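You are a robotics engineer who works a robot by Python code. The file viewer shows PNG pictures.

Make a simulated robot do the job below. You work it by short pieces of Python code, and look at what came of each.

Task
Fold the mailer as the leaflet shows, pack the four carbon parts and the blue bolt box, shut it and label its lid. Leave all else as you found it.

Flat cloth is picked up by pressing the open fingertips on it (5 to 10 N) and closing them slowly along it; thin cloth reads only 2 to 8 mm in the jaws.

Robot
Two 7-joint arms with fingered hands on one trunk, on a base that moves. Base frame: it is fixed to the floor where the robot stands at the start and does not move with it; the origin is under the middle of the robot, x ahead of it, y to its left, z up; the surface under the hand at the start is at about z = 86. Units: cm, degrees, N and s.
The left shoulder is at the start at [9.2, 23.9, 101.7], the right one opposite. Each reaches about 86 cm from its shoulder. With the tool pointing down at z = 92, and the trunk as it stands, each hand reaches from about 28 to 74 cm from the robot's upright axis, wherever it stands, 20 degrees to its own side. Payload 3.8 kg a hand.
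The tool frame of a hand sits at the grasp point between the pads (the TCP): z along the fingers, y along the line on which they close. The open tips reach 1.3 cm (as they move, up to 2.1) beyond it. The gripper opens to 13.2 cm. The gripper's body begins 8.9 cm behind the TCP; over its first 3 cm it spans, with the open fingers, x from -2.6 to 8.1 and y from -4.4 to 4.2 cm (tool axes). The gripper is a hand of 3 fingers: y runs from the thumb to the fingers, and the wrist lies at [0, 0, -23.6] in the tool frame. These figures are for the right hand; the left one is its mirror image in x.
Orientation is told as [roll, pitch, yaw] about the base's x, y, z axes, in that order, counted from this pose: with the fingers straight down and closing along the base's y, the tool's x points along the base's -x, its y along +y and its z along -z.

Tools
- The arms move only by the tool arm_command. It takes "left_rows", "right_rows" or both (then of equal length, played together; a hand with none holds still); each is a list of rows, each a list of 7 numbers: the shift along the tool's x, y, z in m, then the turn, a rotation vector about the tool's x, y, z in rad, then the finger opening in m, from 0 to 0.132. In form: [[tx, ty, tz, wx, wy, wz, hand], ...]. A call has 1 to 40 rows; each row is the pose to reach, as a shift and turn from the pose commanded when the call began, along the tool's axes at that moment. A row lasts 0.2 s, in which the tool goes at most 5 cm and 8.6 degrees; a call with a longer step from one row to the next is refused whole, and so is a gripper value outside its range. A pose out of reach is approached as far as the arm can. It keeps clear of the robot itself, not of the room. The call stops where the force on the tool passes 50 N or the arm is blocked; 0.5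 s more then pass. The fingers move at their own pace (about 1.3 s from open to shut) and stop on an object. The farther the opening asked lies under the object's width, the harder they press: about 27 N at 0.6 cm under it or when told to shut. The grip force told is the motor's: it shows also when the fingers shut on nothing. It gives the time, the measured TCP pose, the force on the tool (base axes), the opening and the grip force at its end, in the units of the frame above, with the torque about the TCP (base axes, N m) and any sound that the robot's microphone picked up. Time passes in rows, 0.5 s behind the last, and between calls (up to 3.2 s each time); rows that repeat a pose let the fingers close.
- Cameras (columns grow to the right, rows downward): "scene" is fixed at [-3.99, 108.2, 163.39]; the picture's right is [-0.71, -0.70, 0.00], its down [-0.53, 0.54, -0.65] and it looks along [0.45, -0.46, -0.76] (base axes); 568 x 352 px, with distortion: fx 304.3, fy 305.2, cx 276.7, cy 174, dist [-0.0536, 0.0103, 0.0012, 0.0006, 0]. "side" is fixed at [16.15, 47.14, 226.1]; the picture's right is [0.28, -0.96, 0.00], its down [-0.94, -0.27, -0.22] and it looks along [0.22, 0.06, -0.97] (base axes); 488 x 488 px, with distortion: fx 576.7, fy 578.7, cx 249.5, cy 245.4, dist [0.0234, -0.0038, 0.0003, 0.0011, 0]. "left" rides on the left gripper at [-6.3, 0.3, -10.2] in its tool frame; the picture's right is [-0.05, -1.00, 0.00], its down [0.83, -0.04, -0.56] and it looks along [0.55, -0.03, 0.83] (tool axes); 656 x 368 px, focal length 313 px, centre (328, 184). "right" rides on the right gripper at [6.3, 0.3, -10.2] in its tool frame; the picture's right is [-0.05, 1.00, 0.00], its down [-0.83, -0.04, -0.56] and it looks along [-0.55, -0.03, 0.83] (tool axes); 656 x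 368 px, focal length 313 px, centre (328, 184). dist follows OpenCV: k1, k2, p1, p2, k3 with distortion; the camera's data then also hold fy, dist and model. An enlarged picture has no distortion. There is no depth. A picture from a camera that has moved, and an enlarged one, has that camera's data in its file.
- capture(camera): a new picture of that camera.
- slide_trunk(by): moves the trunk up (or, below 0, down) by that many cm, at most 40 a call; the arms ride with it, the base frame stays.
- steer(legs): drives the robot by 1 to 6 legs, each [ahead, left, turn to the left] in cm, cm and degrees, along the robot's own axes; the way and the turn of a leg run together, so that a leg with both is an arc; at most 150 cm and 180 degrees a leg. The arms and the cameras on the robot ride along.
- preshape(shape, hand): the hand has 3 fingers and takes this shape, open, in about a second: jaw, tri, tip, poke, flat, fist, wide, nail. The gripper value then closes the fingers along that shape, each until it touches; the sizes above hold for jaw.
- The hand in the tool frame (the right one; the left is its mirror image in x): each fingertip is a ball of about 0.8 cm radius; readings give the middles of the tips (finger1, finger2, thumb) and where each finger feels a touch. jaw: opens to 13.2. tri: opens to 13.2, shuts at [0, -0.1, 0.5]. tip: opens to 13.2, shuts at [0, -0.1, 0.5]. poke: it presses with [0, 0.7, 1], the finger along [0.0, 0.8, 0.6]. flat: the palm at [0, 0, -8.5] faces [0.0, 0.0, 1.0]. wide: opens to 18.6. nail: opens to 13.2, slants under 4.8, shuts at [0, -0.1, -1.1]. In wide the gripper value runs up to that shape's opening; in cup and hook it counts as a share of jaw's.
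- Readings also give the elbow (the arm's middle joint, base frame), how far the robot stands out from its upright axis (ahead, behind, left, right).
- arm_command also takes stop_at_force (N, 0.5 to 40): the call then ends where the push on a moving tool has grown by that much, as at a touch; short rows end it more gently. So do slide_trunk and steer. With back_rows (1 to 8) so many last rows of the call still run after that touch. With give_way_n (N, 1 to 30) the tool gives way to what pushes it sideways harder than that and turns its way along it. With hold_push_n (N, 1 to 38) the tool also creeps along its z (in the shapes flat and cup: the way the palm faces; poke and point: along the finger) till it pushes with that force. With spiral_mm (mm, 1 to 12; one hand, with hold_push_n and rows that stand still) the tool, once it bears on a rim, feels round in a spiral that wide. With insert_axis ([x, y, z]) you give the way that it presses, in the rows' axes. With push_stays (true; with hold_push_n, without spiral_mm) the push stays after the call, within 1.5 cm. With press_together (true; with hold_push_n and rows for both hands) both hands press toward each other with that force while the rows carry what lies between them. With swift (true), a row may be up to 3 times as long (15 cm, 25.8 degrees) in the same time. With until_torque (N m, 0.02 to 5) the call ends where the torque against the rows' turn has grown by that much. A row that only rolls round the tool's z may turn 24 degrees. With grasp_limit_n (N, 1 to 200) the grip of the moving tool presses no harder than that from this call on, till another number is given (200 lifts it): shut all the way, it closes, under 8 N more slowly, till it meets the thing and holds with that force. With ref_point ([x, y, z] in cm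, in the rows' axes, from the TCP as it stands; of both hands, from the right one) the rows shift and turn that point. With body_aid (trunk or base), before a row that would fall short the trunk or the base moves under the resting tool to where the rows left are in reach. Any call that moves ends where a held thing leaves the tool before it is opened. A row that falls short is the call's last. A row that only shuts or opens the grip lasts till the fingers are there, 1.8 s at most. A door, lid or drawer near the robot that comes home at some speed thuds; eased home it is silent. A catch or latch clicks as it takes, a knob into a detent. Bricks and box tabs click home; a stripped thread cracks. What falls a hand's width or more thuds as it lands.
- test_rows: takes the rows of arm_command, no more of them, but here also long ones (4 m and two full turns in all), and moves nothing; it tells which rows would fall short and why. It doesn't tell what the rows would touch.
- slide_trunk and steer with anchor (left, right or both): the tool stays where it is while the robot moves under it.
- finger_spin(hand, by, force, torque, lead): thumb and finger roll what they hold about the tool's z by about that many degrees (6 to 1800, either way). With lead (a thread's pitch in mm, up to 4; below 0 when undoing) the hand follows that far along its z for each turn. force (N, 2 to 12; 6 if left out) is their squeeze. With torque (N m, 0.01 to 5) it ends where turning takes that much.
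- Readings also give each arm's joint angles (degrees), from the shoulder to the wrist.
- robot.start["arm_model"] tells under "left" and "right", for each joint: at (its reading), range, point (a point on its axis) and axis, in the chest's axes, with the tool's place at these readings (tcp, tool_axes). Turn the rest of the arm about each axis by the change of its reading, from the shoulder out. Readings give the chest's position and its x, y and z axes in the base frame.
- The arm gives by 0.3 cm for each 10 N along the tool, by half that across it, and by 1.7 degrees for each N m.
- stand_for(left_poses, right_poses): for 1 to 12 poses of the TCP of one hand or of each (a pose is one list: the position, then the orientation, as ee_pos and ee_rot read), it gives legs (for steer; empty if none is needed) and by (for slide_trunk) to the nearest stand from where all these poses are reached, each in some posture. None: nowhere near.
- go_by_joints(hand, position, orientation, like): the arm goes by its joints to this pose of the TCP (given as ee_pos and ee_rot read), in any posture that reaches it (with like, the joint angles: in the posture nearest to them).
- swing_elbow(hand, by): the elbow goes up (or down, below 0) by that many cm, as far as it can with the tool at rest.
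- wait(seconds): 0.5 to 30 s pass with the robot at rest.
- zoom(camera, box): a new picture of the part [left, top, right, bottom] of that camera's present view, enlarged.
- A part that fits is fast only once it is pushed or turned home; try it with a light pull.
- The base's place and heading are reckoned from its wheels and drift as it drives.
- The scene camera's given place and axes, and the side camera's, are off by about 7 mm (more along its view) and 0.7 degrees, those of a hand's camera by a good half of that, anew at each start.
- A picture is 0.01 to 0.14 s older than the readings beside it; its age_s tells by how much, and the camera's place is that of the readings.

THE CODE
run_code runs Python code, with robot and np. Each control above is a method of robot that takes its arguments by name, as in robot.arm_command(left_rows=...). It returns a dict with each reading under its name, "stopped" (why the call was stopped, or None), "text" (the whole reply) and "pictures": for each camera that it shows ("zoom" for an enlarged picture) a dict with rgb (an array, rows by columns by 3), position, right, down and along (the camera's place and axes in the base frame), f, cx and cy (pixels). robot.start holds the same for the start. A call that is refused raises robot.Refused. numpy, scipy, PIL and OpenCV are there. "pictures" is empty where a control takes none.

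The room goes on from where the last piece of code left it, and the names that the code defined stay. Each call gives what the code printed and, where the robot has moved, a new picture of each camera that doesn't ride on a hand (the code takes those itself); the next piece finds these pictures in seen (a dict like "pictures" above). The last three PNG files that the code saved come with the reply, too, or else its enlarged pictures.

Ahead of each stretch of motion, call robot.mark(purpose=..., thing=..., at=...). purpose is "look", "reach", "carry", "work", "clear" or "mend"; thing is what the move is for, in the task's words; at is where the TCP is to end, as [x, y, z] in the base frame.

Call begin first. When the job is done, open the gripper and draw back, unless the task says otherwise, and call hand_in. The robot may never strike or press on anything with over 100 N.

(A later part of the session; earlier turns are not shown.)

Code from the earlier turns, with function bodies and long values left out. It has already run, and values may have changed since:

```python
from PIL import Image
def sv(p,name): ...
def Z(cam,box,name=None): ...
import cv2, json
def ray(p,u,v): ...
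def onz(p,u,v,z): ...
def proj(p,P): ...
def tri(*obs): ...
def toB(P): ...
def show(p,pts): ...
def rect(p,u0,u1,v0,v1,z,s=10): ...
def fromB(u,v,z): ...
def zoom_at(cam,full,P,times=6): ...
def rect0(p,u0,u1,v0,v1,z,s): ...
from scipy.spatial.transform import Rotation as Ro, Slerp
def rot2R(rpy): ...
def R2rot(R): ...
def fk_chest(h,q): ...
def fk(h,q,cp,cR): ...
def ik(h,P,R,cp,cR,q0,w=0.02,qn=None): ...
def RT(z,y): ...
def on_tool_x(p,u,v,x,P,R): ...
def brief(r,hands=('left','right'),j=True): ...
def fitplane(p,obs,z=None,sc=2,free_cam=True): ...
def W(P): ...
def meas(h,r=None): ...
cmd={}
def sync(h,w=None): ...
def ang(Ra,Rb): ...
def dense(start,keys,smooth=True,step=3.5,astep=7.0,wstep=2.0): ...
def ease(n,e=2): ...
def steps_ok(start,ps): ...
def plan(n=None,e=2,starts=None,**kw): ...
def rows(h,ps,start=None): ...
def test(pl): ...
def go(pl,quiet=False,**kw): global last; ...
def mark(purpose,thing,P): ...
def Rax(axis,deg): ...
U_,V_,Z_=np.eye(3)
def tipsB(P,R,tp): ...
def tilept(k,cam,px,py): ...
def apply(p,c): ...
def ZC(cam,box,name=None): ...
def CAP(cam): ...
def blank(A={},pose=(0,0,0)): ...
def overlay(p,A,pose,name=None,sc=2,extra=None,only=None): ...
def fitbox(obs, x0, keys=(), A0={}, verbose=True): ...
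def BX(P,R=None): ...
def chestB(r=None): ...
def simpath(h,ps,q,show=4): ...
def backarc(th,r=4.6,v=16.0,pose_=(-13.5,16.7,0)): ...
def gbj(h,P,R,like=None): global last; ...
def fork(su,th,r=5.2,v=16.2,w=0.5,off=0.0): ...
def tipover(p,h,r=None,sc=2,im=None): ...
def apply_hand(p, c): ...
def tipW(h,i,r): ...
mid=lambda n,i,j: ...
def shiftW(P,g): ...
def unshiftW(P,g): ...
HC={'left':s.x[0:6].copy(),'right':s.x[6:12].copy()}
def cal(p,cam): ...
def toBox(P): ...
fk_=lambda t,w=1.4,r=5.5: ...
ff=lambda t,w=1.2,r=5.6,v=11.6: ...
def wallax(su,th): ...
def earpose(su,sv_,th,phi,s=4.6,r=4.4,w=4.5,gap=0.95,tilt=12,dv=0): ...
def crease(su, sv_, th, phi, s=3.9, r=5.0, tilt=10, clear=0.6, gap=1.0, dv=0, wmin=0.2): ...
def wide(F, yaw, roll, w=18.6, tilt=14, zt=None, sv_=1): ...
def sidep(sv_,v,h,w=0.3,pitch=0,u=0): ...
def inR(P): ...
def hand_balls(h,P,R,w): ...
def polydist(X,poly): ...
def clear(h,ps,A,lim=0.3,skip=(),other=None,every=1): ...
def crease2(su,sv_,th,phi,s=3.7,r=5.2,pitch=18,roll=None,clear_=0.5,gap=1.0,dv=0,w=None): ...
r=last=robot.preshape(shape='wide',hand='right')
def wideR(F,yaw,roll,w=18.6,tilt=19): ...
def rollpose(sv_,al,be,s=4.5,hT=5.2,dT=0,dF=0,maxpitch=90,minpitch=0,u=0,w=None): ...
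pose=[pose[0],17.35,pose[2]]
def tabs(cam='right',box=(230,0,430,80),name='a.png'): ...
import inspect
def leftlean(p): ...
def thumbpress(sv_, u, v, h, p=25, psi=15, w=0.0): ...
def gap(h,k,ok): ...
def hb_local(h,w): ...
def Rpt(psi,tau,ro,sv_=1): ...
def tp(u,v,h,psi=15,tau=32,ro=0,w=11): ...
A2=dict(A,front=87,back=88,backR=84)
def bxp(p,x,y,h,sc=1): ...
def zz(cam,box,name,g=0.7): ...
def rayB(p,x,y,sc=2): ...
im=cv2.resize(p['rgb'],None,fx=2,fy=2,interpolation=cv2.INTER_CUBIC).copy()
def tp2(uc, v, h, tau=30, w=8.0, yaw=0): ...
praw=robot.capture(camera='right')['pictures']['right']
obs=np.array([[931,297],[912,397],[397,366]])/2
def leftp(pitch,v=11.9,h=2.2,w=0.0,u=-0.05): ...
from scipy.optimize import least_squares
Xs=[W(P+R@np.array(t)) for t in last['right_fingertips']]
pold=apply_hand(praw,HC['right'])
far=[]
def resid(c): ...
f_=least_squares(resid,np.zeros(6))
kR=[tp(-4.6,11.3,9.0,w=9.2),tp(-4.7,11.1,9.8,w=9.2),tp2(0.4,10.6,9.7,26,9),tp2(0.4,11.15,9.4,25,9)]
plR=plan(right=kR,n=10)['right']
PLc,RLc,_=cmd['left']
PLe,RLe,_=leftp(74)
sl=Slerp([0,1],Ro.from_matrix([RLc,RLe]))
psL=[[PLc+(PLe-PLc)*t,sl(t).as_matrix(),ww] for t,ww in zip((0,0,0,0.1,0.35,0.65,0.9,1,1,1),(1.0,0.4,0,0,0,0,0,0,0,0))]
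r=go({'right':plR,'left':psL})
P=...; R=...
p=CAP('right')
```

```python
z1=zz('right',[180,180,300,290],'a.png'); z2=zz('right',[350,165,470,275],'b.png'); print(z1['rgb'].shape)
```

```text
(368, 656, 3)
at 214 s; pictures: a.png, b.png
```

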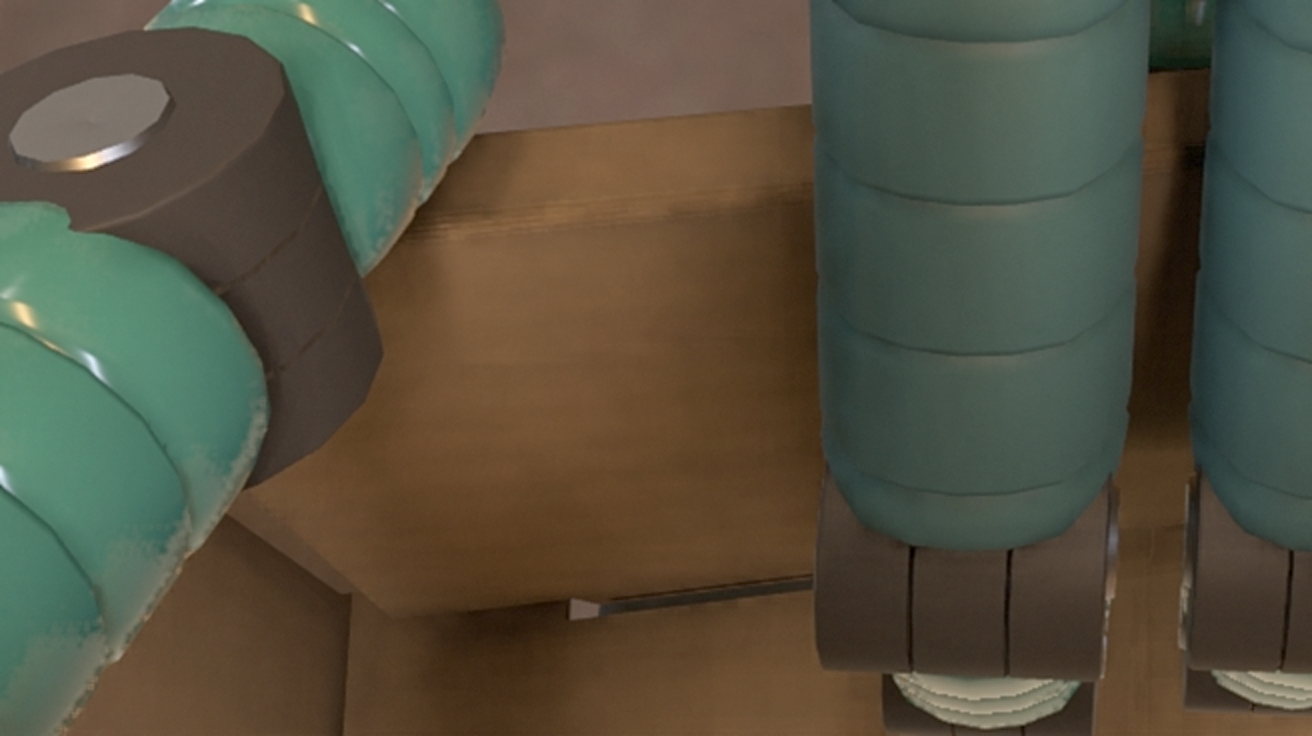

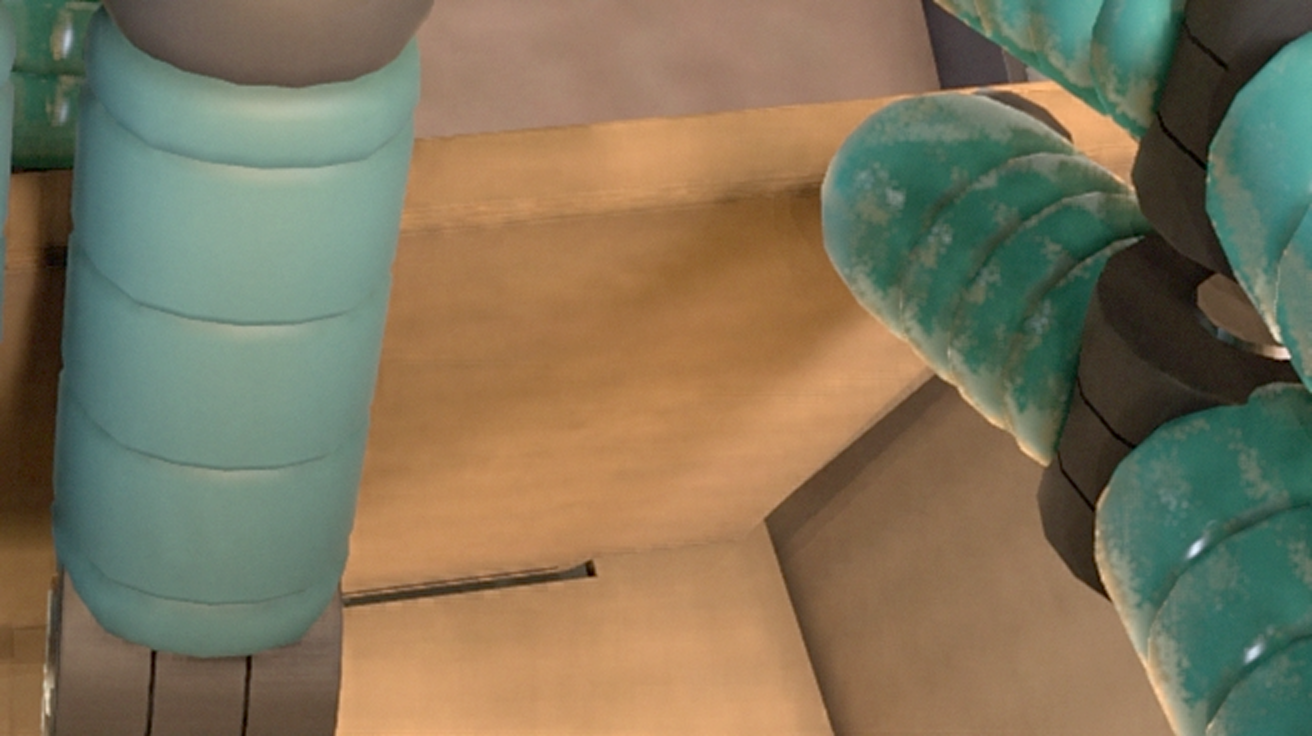

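```python
a=bxp(z1,569,619,0,2); b=bxp(z2,596,575,0,2); print('slot corners',a,b,np.linalg.norm(b-a))
yaw=np.degrees(np.arctan2(*(b-a)[[1,0]])); m=(a+b)/2
e1=Rax(Z_,yaw); cen=m-e1@np.array([0,11.42,0]); cT=BX(cen)
pose_old=list(pose); pose=[cT[0],cT[1],pose[2]+yaw]; print(pose)
print('outer edge',bxp(z1,480,133,7.8,2),bxp(z1,810,104,7.8,2),bxp(z2,416,139,7.8,2),bxp(z2,1050,82,7.8,2))
print('inner crease',bxp(z1,420,222,8.0,2),bxp(z1,810,192,8.0,2),bxp(z2,403,220,8.0,2),bxp(z2,820,184,8.0,2))
for h in ('left','right'):
    P,R=meas(h); print(h,[toBox(P+R@np.array(t)) for t in last[h+'_fingertips']])
overlay(CAP('right'),A2,pose,'r.png')
```

```text
slot corners [-5.53 10.29  0.  ] [ 6.04 12.22  0.  ] 11.726311725037553
[np.float64(-11.42340752960476), np.float64(17.315520591017183), np.float64(8.845892675825286)]
outer edge [-4.86 12.38  7.8 ] [-2.66 12.36  7.8 ] [ 2.63 12.32  7.8 ] [ 7.55 12.3   7.8 ]
inner crease [-5.16 11.64  8.  ] [-2.67 11.58  8.  ] [ 2.33 11.57  8.  ] [ 5.38 11.53  8.  ]
left [array([-1.54, 10.58,  2.16]), array([ 0.95, 10.63,  2.17]), array([ 0.07, 12.7 ,  1.92])]
right [array([ 5.17, 11.6 , 11.46]), array([ 5.26, 10.54,  9.34]), array([-5.37, 12.31,  9.42])]
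at 214 s; pictures: r.png
```

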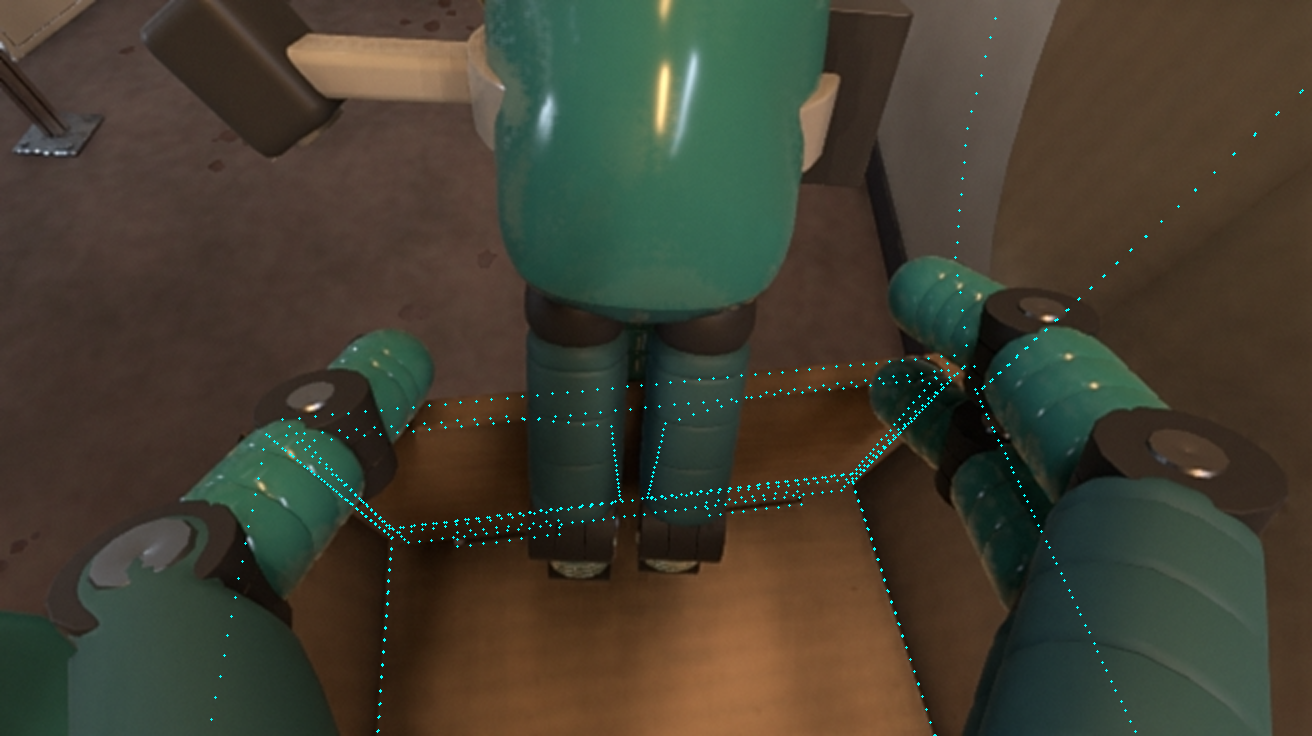

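```python
kA=tp2(0.3,11.2,9.3,25,9); kB=tp2(0.3,11.2,7.9,25,9)
print(gap('right',kA,cmd['left']),gap('right',tp2(0.3,11.2,8.7,25,9),cmd['left']))
mark('work','mailer left wall tabs',kB[0])
ps=plan(right=[kA],n=3,e=0)['right']+[tp2(0.3,11.2,hh,25,9) for hh in (9.0,8.75,8.5,8.3,8.1,7.95,7.95)]
r=go({'right':ps}); cmd['right']=ps[-1]
for h in ('left','right'):
    P,R=meas(h); print(h,[toBox(P+R@np.array(t)) for t in last[h+'_fingertips']])
p=CAP('right'); Image.fromarray(p['rgb']).resize((1312,736)).save('r2.png')
def zat(cam,Pb,wd,name,g=0.7):
    p=CAP(cam); q=proj(p,W(BX(Pb))); hh=wd*p['rgb'].shape[0]/p['rgb'].shape[1]
    x0=np.clip(q[0]-wd/2,0,p['rgb'].shape[1]-wd); y0=np.clip(q[1]-hh/2,0,p['rgb'].shape[0]-hh)
    return zz(cam,[int(x0),int(y0),int(x0+wd),int(y0+hh)],name,g)
z2=zat('right',(5.2,11.5,0),66,'b.png'); z1=zat('right',(-5.2,11.5,0),66,'a.png')
```

```text
(np.float64(1.07), 'f1tip', 'gad') (np.float64(1.44), 'f1tip', 'gad')
t 216.1 stopped: None
left B [-13.45  29.25  88.18] rot [15.8, -0.3, -158.8] F [1.5, 1.4, -4.2] T [0.08, 0.0, 0.05] w 1.11 gf 15.2 ('q', [93.5, 77.7, -67.7, 125.6, 97.8, -70.6, -21.8])
right B [-12.95  28.27  95.65] rot [12.0, 65.2, -45.7] F [0.2, -1.3, 15.2] T [-0.18, 0.52, 0.04] w 9.04 gf 0.1 ('q', [82.6, 41.4, -54.3, 107.3, 103.1, -42.2, 51.4])
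  > left_touch: [[-1.15, 1.0, 0.41], [1.07, 0.64, 0.34], [0.13, -0.22, 0.29]]
  > right_touch: [-, [-1.64, 5.36, 1.1], [-0.47, -6.05, 1.35]]
  > right joints allow a turn about the tool's z of: [160.0, -220.0]
left [array([-1.65, 10.62,  1.87]), array([ 0.83, 10.66,  1.89]), array([-0.05, 12.75,  1.61])]
right [array([ 5.35, 12.18, 10.72]), array([ 5.59, 11.18,  8.57]), array([-5.19, 11.15,  8.78])]
at 216 s; pictures: scene, side, r2.png, b.png, a.png
```

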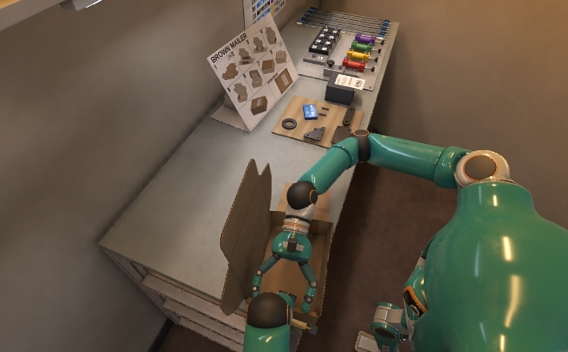

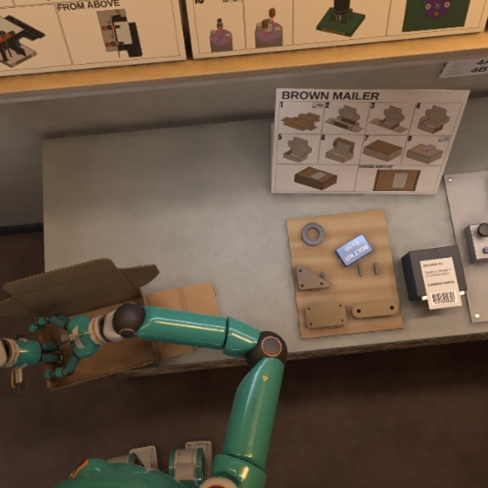

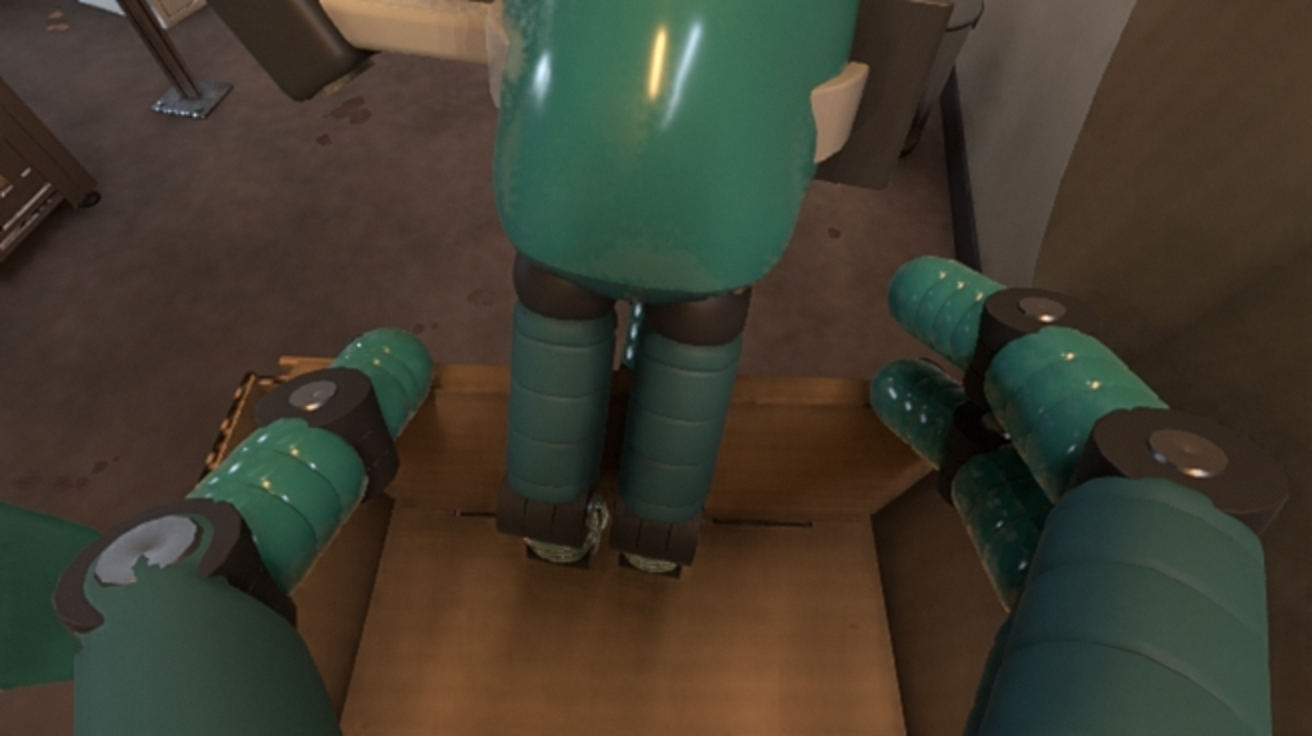

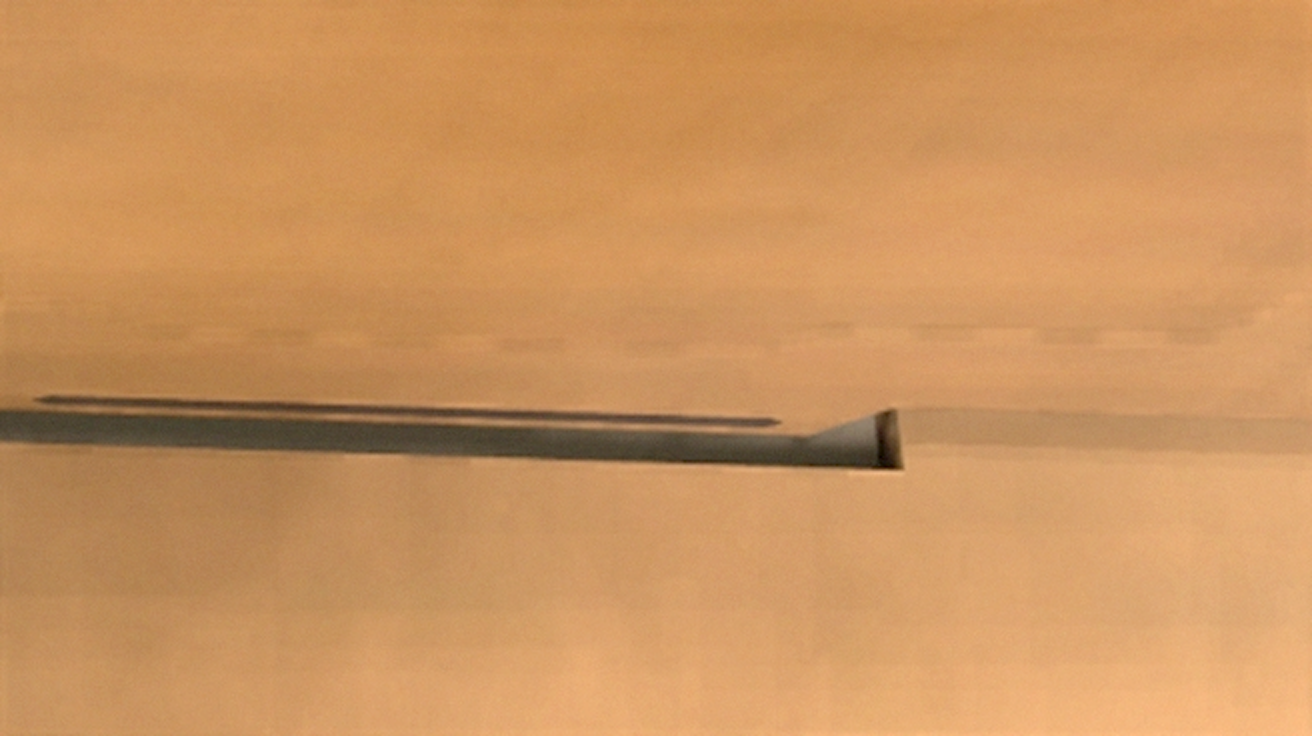

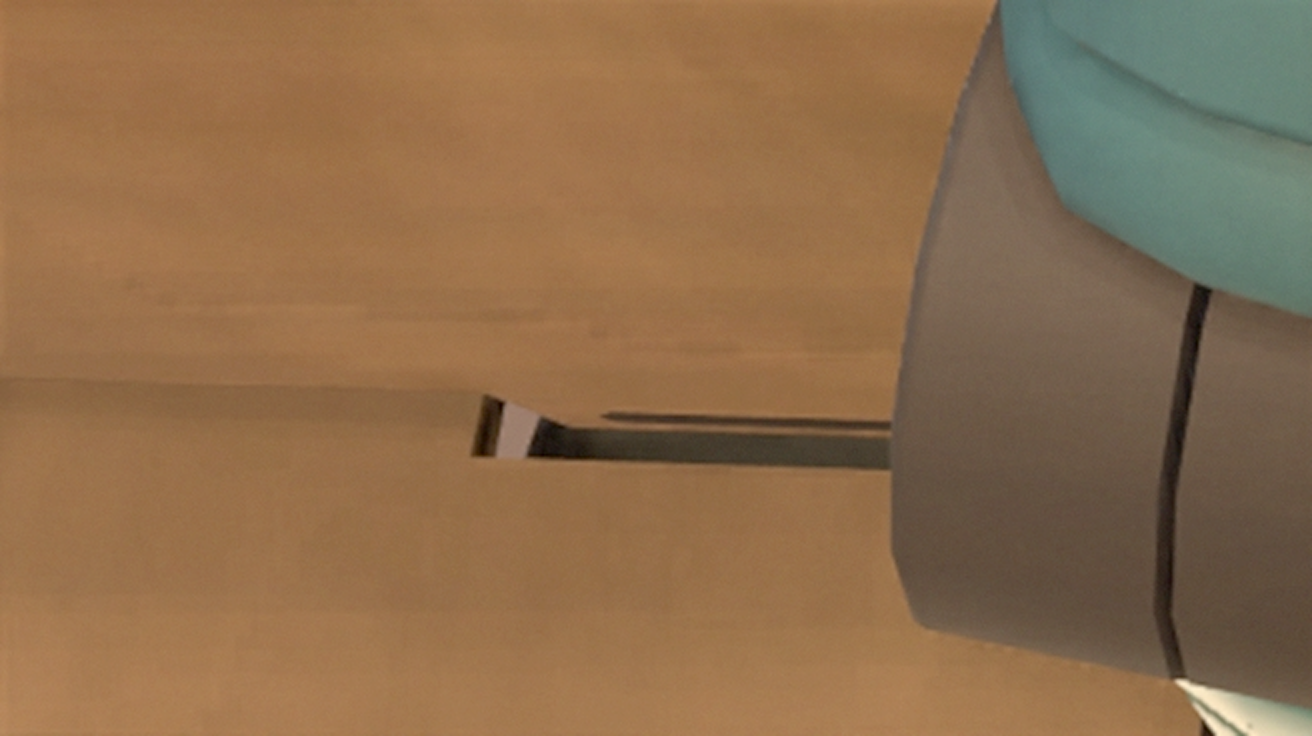

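```python
def tp3(hh,roll,yaw,v=11.15):
    P,R,w=tp2(0.3,v,hh,25,9); M=BX((0.3,v,hh)); vv=BX((0,1,0))-BX((0,0,0)); Q=Rax(Z_,yaw)@Rax(vv,roll)
    return [M+Q@(P-M),Q@R,w]
ps=[tp3(7.95-0.65*t,3.2*t,1.5*t,11.2-0.12*t) for t in (0.25,0.5,0.75,1,1)]
r=go({'right':ps}); cmd['right']=ps[-1]
r=go({'left':[cmd['left']]*4},grasp_limit_n=3)
for h in ('left','right'):
    P,R=meas(h); print(h,[toBox(P+R@np.array(t)) for t in last[h+'_fingertips']])
z2=zat('right',(5.2,11.5,0),66,'b.png'); z1=zat('right',(-5.2,11.5,0),66,'a.png'); z3=zat('right',(5,11.8,8),100,'c.png')
```

```text
resync right off by [-0.16  0.15  1.33] 2.7
t 217.4 stopped: None
left B [-13.45  29.21  88.19] rot [15.8, -0.2, -158.8] F [3.2, 1.4, -5.2] T [0.03, 0.0, 0.01] w 1.11 gf 14.8 ('q', [93.5, 77.7, -67.7, 125.5, 97.7, -70.6, -21.8])
right B [-12.92  28.26  95.61] rot [11.6, 66.1, -45.4] F [-2.1, -2.0, 25.5] T [0.48, -0.43, -0.25] w 9.0 gf 0.0 ('q', [81.9, 40.7, -53.5, 105.9, 105.2, -43.3, 48.6])
  > left_touch: [[-1.29, 0.99, 0.38], [1.0, 0.57, 0.35], [0.05, -0.16, 0.28]]
  > right_touch: [-, [-1.62, 5.63, 1.17], [-0.56, -5.93, 1.28]]
  > right joints allow a turn about the tool's z of: [160.0, -220.0]
t 218.3 stopped: None
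left B [-13.5   29.28  88.4 ] rot [15.9, -0.2, -158.8] F [2.3, -1.0, -0.6] T [0.01, -0.03, 0.04] w 0.99 gf 3.2 ('q', [93.6, 77.7, -67.5, 125.6, 98.0, -70.6, -21.8])
right B [-12.91  28.26  95.61] rot [11.9, 66.0, -45.1] F [-1.3, -1.6, 24.7] T [0.54, -0.46, -0.32] w 9.02 gf 0.0 ('q', [81.9, 40.7, -53.6, 106.1, 104.9, -43.0, 48.9])
  > left_mean force: [2.83, 0.71, -3.91]
  > left_touch: [[-1.28, 1.07, 0.39], [1.03, 0.64, 0.29], [0.05, -0.24, 0.45]]
  > right_mean force: [-2.23, -1.15, 25.47]
  > right_touch: [-, [-1.57, 5.51, 1.15], [-0.44, -6.0, 1.25]]
  > left joints allow a turn about the tool's z of: [150.0, -190.0]
left [array([-1.69, 10.72,  2.01]), array([ 0.73, 10.64,  1.95]), array([ 0.  , 12.95,  1.59])]
right [array([ 5.38, 12.21, 10.67]), array([ 5.7 , 11.32,  8.56]), array([-5.18, 10.98,  8.76])]
at 218 s; pictures: scene, side, b.png, a.png, c.png
```

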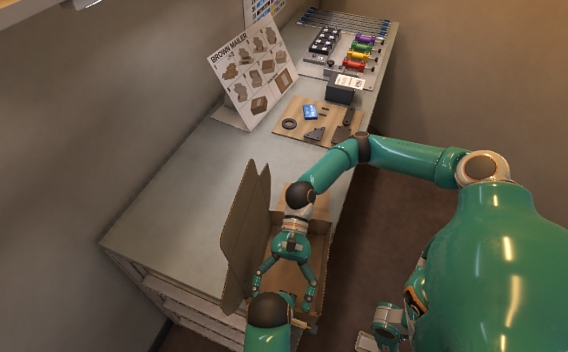

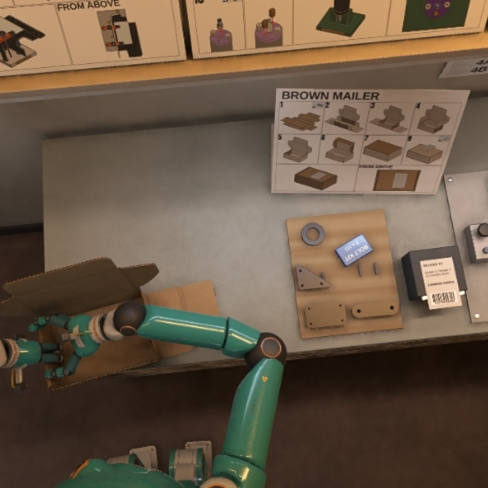

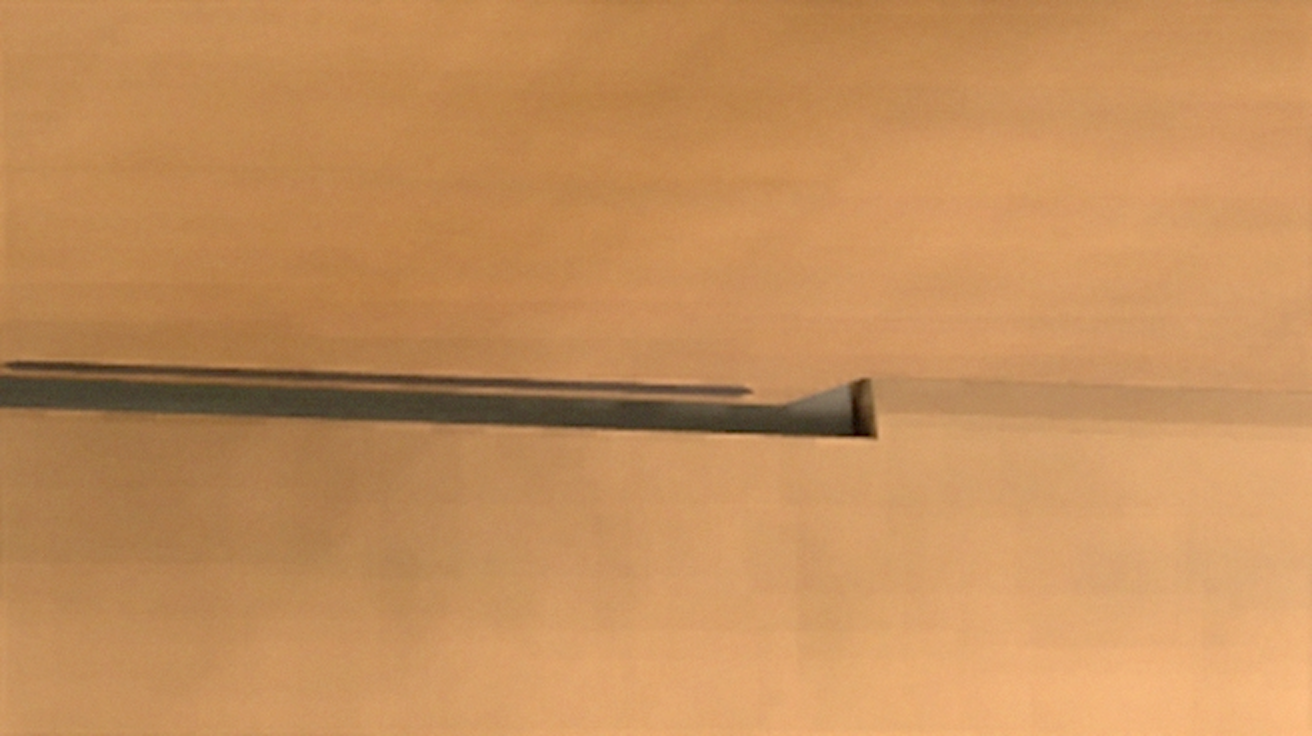

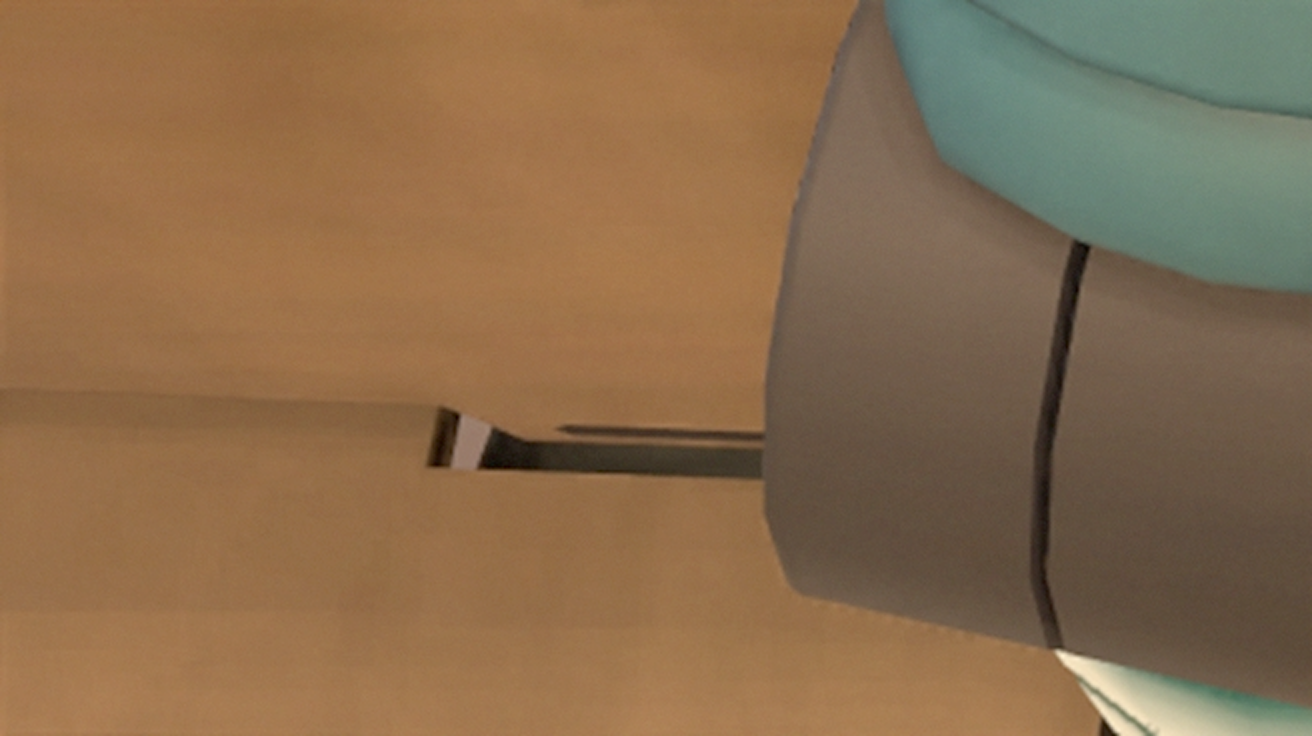

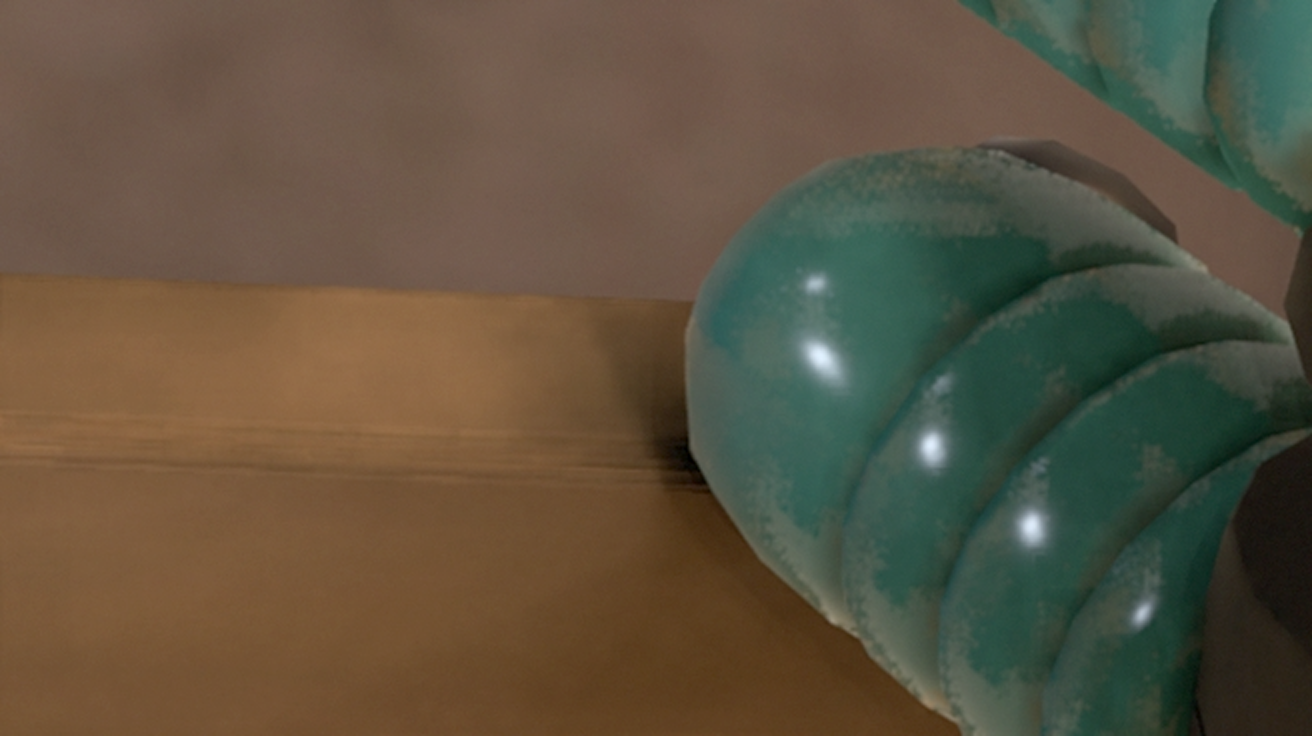

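```python
PL,RL,_=cmd['left']
Pc=PL+RL@np.array([0,0.3,0])
r=go({'left':[[PL+(Pc-PL)*t,RL,ww] for t,ww in ((0.3,1.0),(0.6,1.6),(1,2.0),(1,2.0))]})
for h in ('left','right'):
    P,R=meas(h); print(h,[toBox(P+R@np.array(t)) for t in last[h+'_fingertips']])
z2=zat('right',(5.2,11.5,0),66,'b.png'); z1=zat('right',(-5.2,11.5,0),66,'a.png'); z3=zat('right',(-7.5,11.8,8),100,'c.png')
```

```text
t 220.4 stopped: None
left B [-13.61  28.85  88.47] rot [15.9, -0.3, -158.8] F [-0.7, 1.2, -0.1] T [-0.01, -0.01, 0.02] w 2.04 gf 0.1 ('q', [93.8, 77.3, -67.5, 125.4, 98.1, -70.9, -21.5])
right B [-12.76  28.32  95.65] rot [11.8, 65.8, -45.0] F [-0.7, -0.5, 24.0] T [0.48, -0.44, -0.11] w 9.08 gf 0.0 ('q', [81.9, 40.6, -53.4, 105.8, 105.4, -43.5, 48.3])
  > right_touch: [-, [-1.54, 5.52, 1.19], [-0.52, -5.95, 1.29]]
  > left joints allow a turn about the tool's z of: [150.0, -190.0]
left [array([-1.87, 10.15,  2.22]), array([0.49, 9.64, 2.23]), array([-0.07, 13.41,  1.27])]
right [array([ 5.54, 12.27, 10.71]), array([ 5.86, 11.37,  8.6 ]), array([-4.98, 11.11,  8.76])]
at 220 s; pictures: scene, side, b.png, a.png, c.png
```

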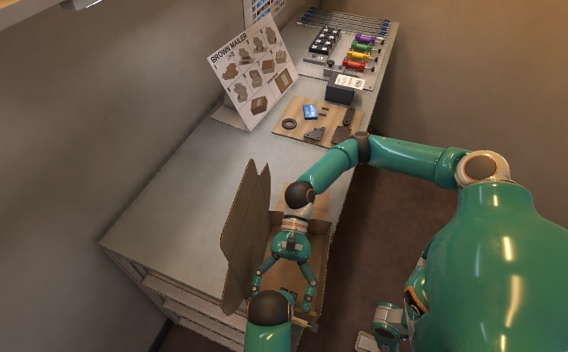

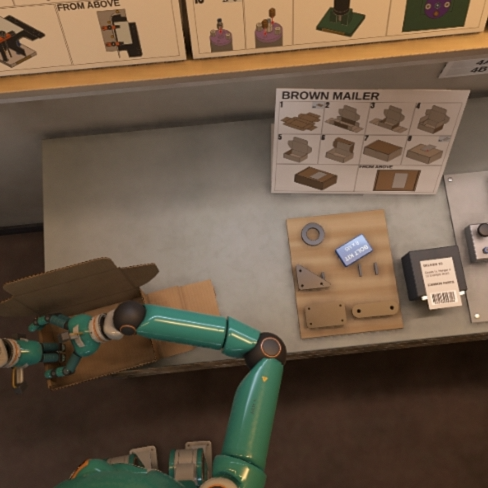

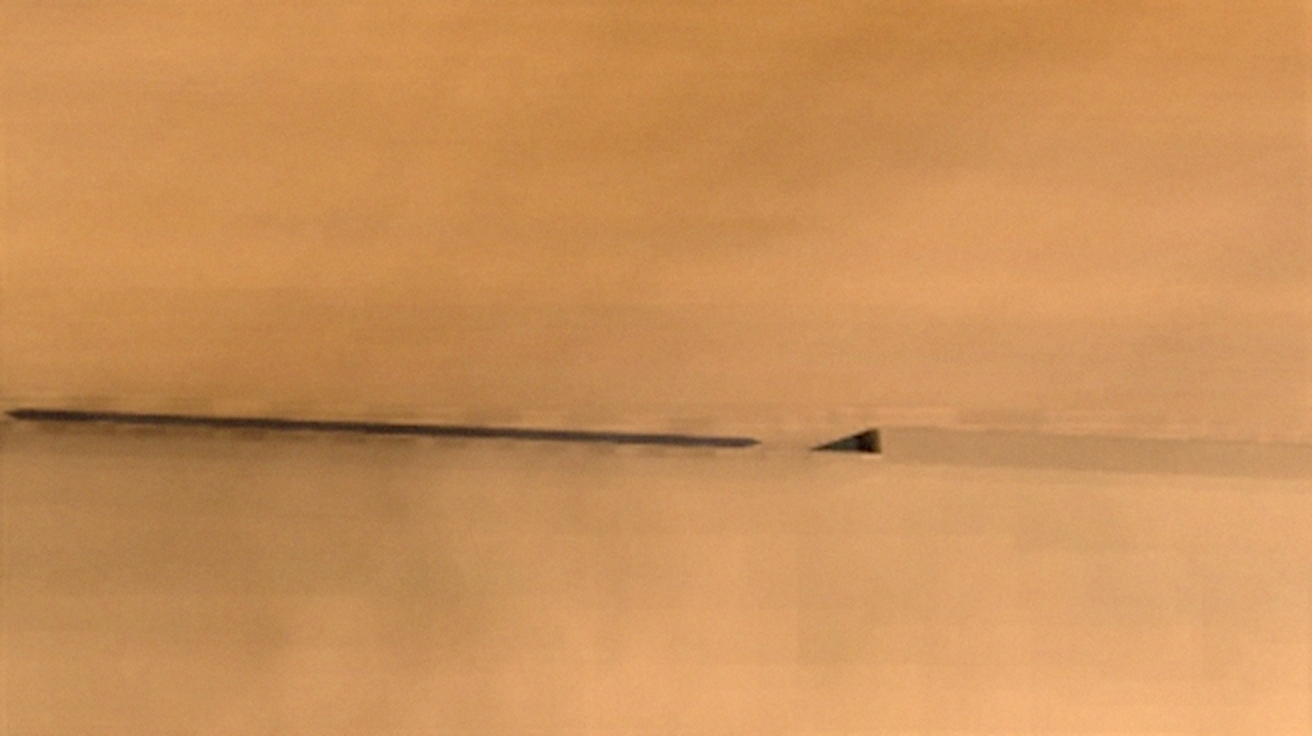

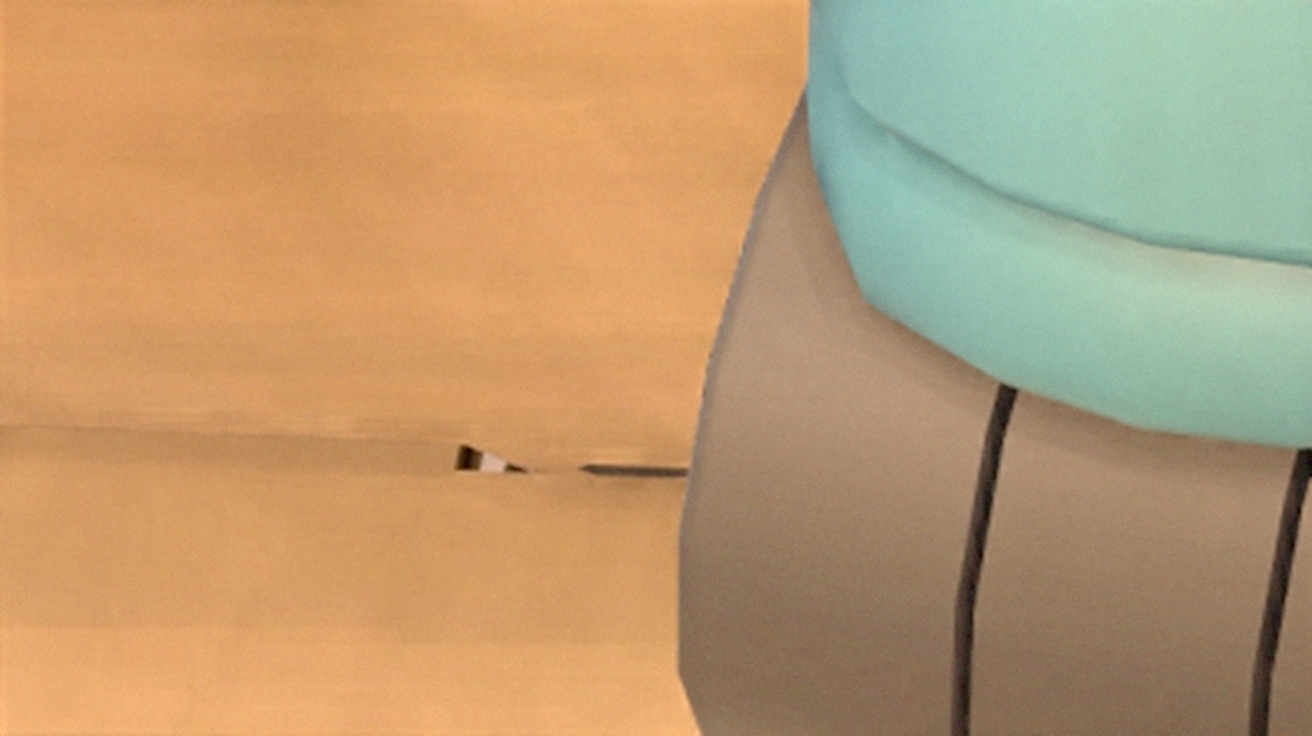

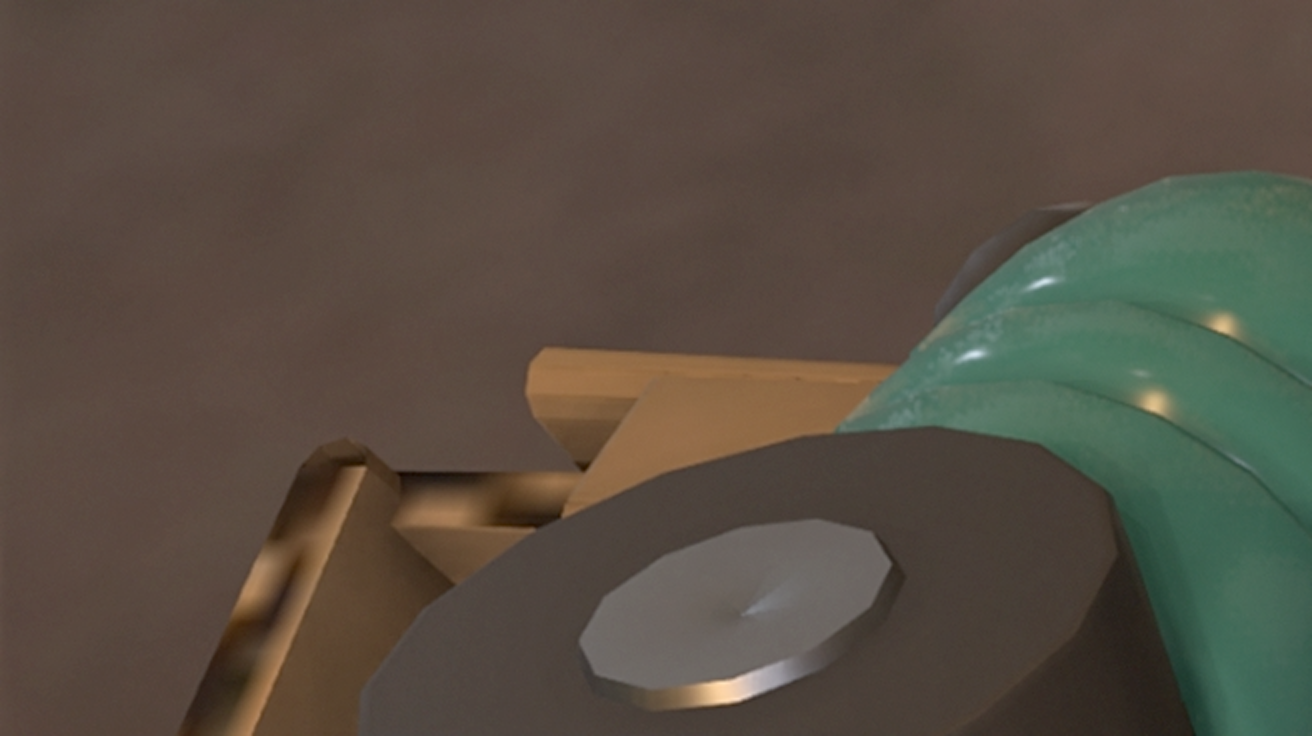

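```python
z3=zat('right',(3.6,11.8,8),60,'c.png',1.0)
o=toBox(toB(z3['position'])); print('cam',o)
col=z3['rgb'][:,150:260].astype(float).mean(2)
zs=zat('side',(0,-22,0),90,'a.png',0.8)
zs2=zat('side',(3,-26,0),44,'b.png',0.8)
```

```text
cam [ 0.04  4.4  19.8 ]
at 220 s; pictures: c.png, a.png, b.png
```

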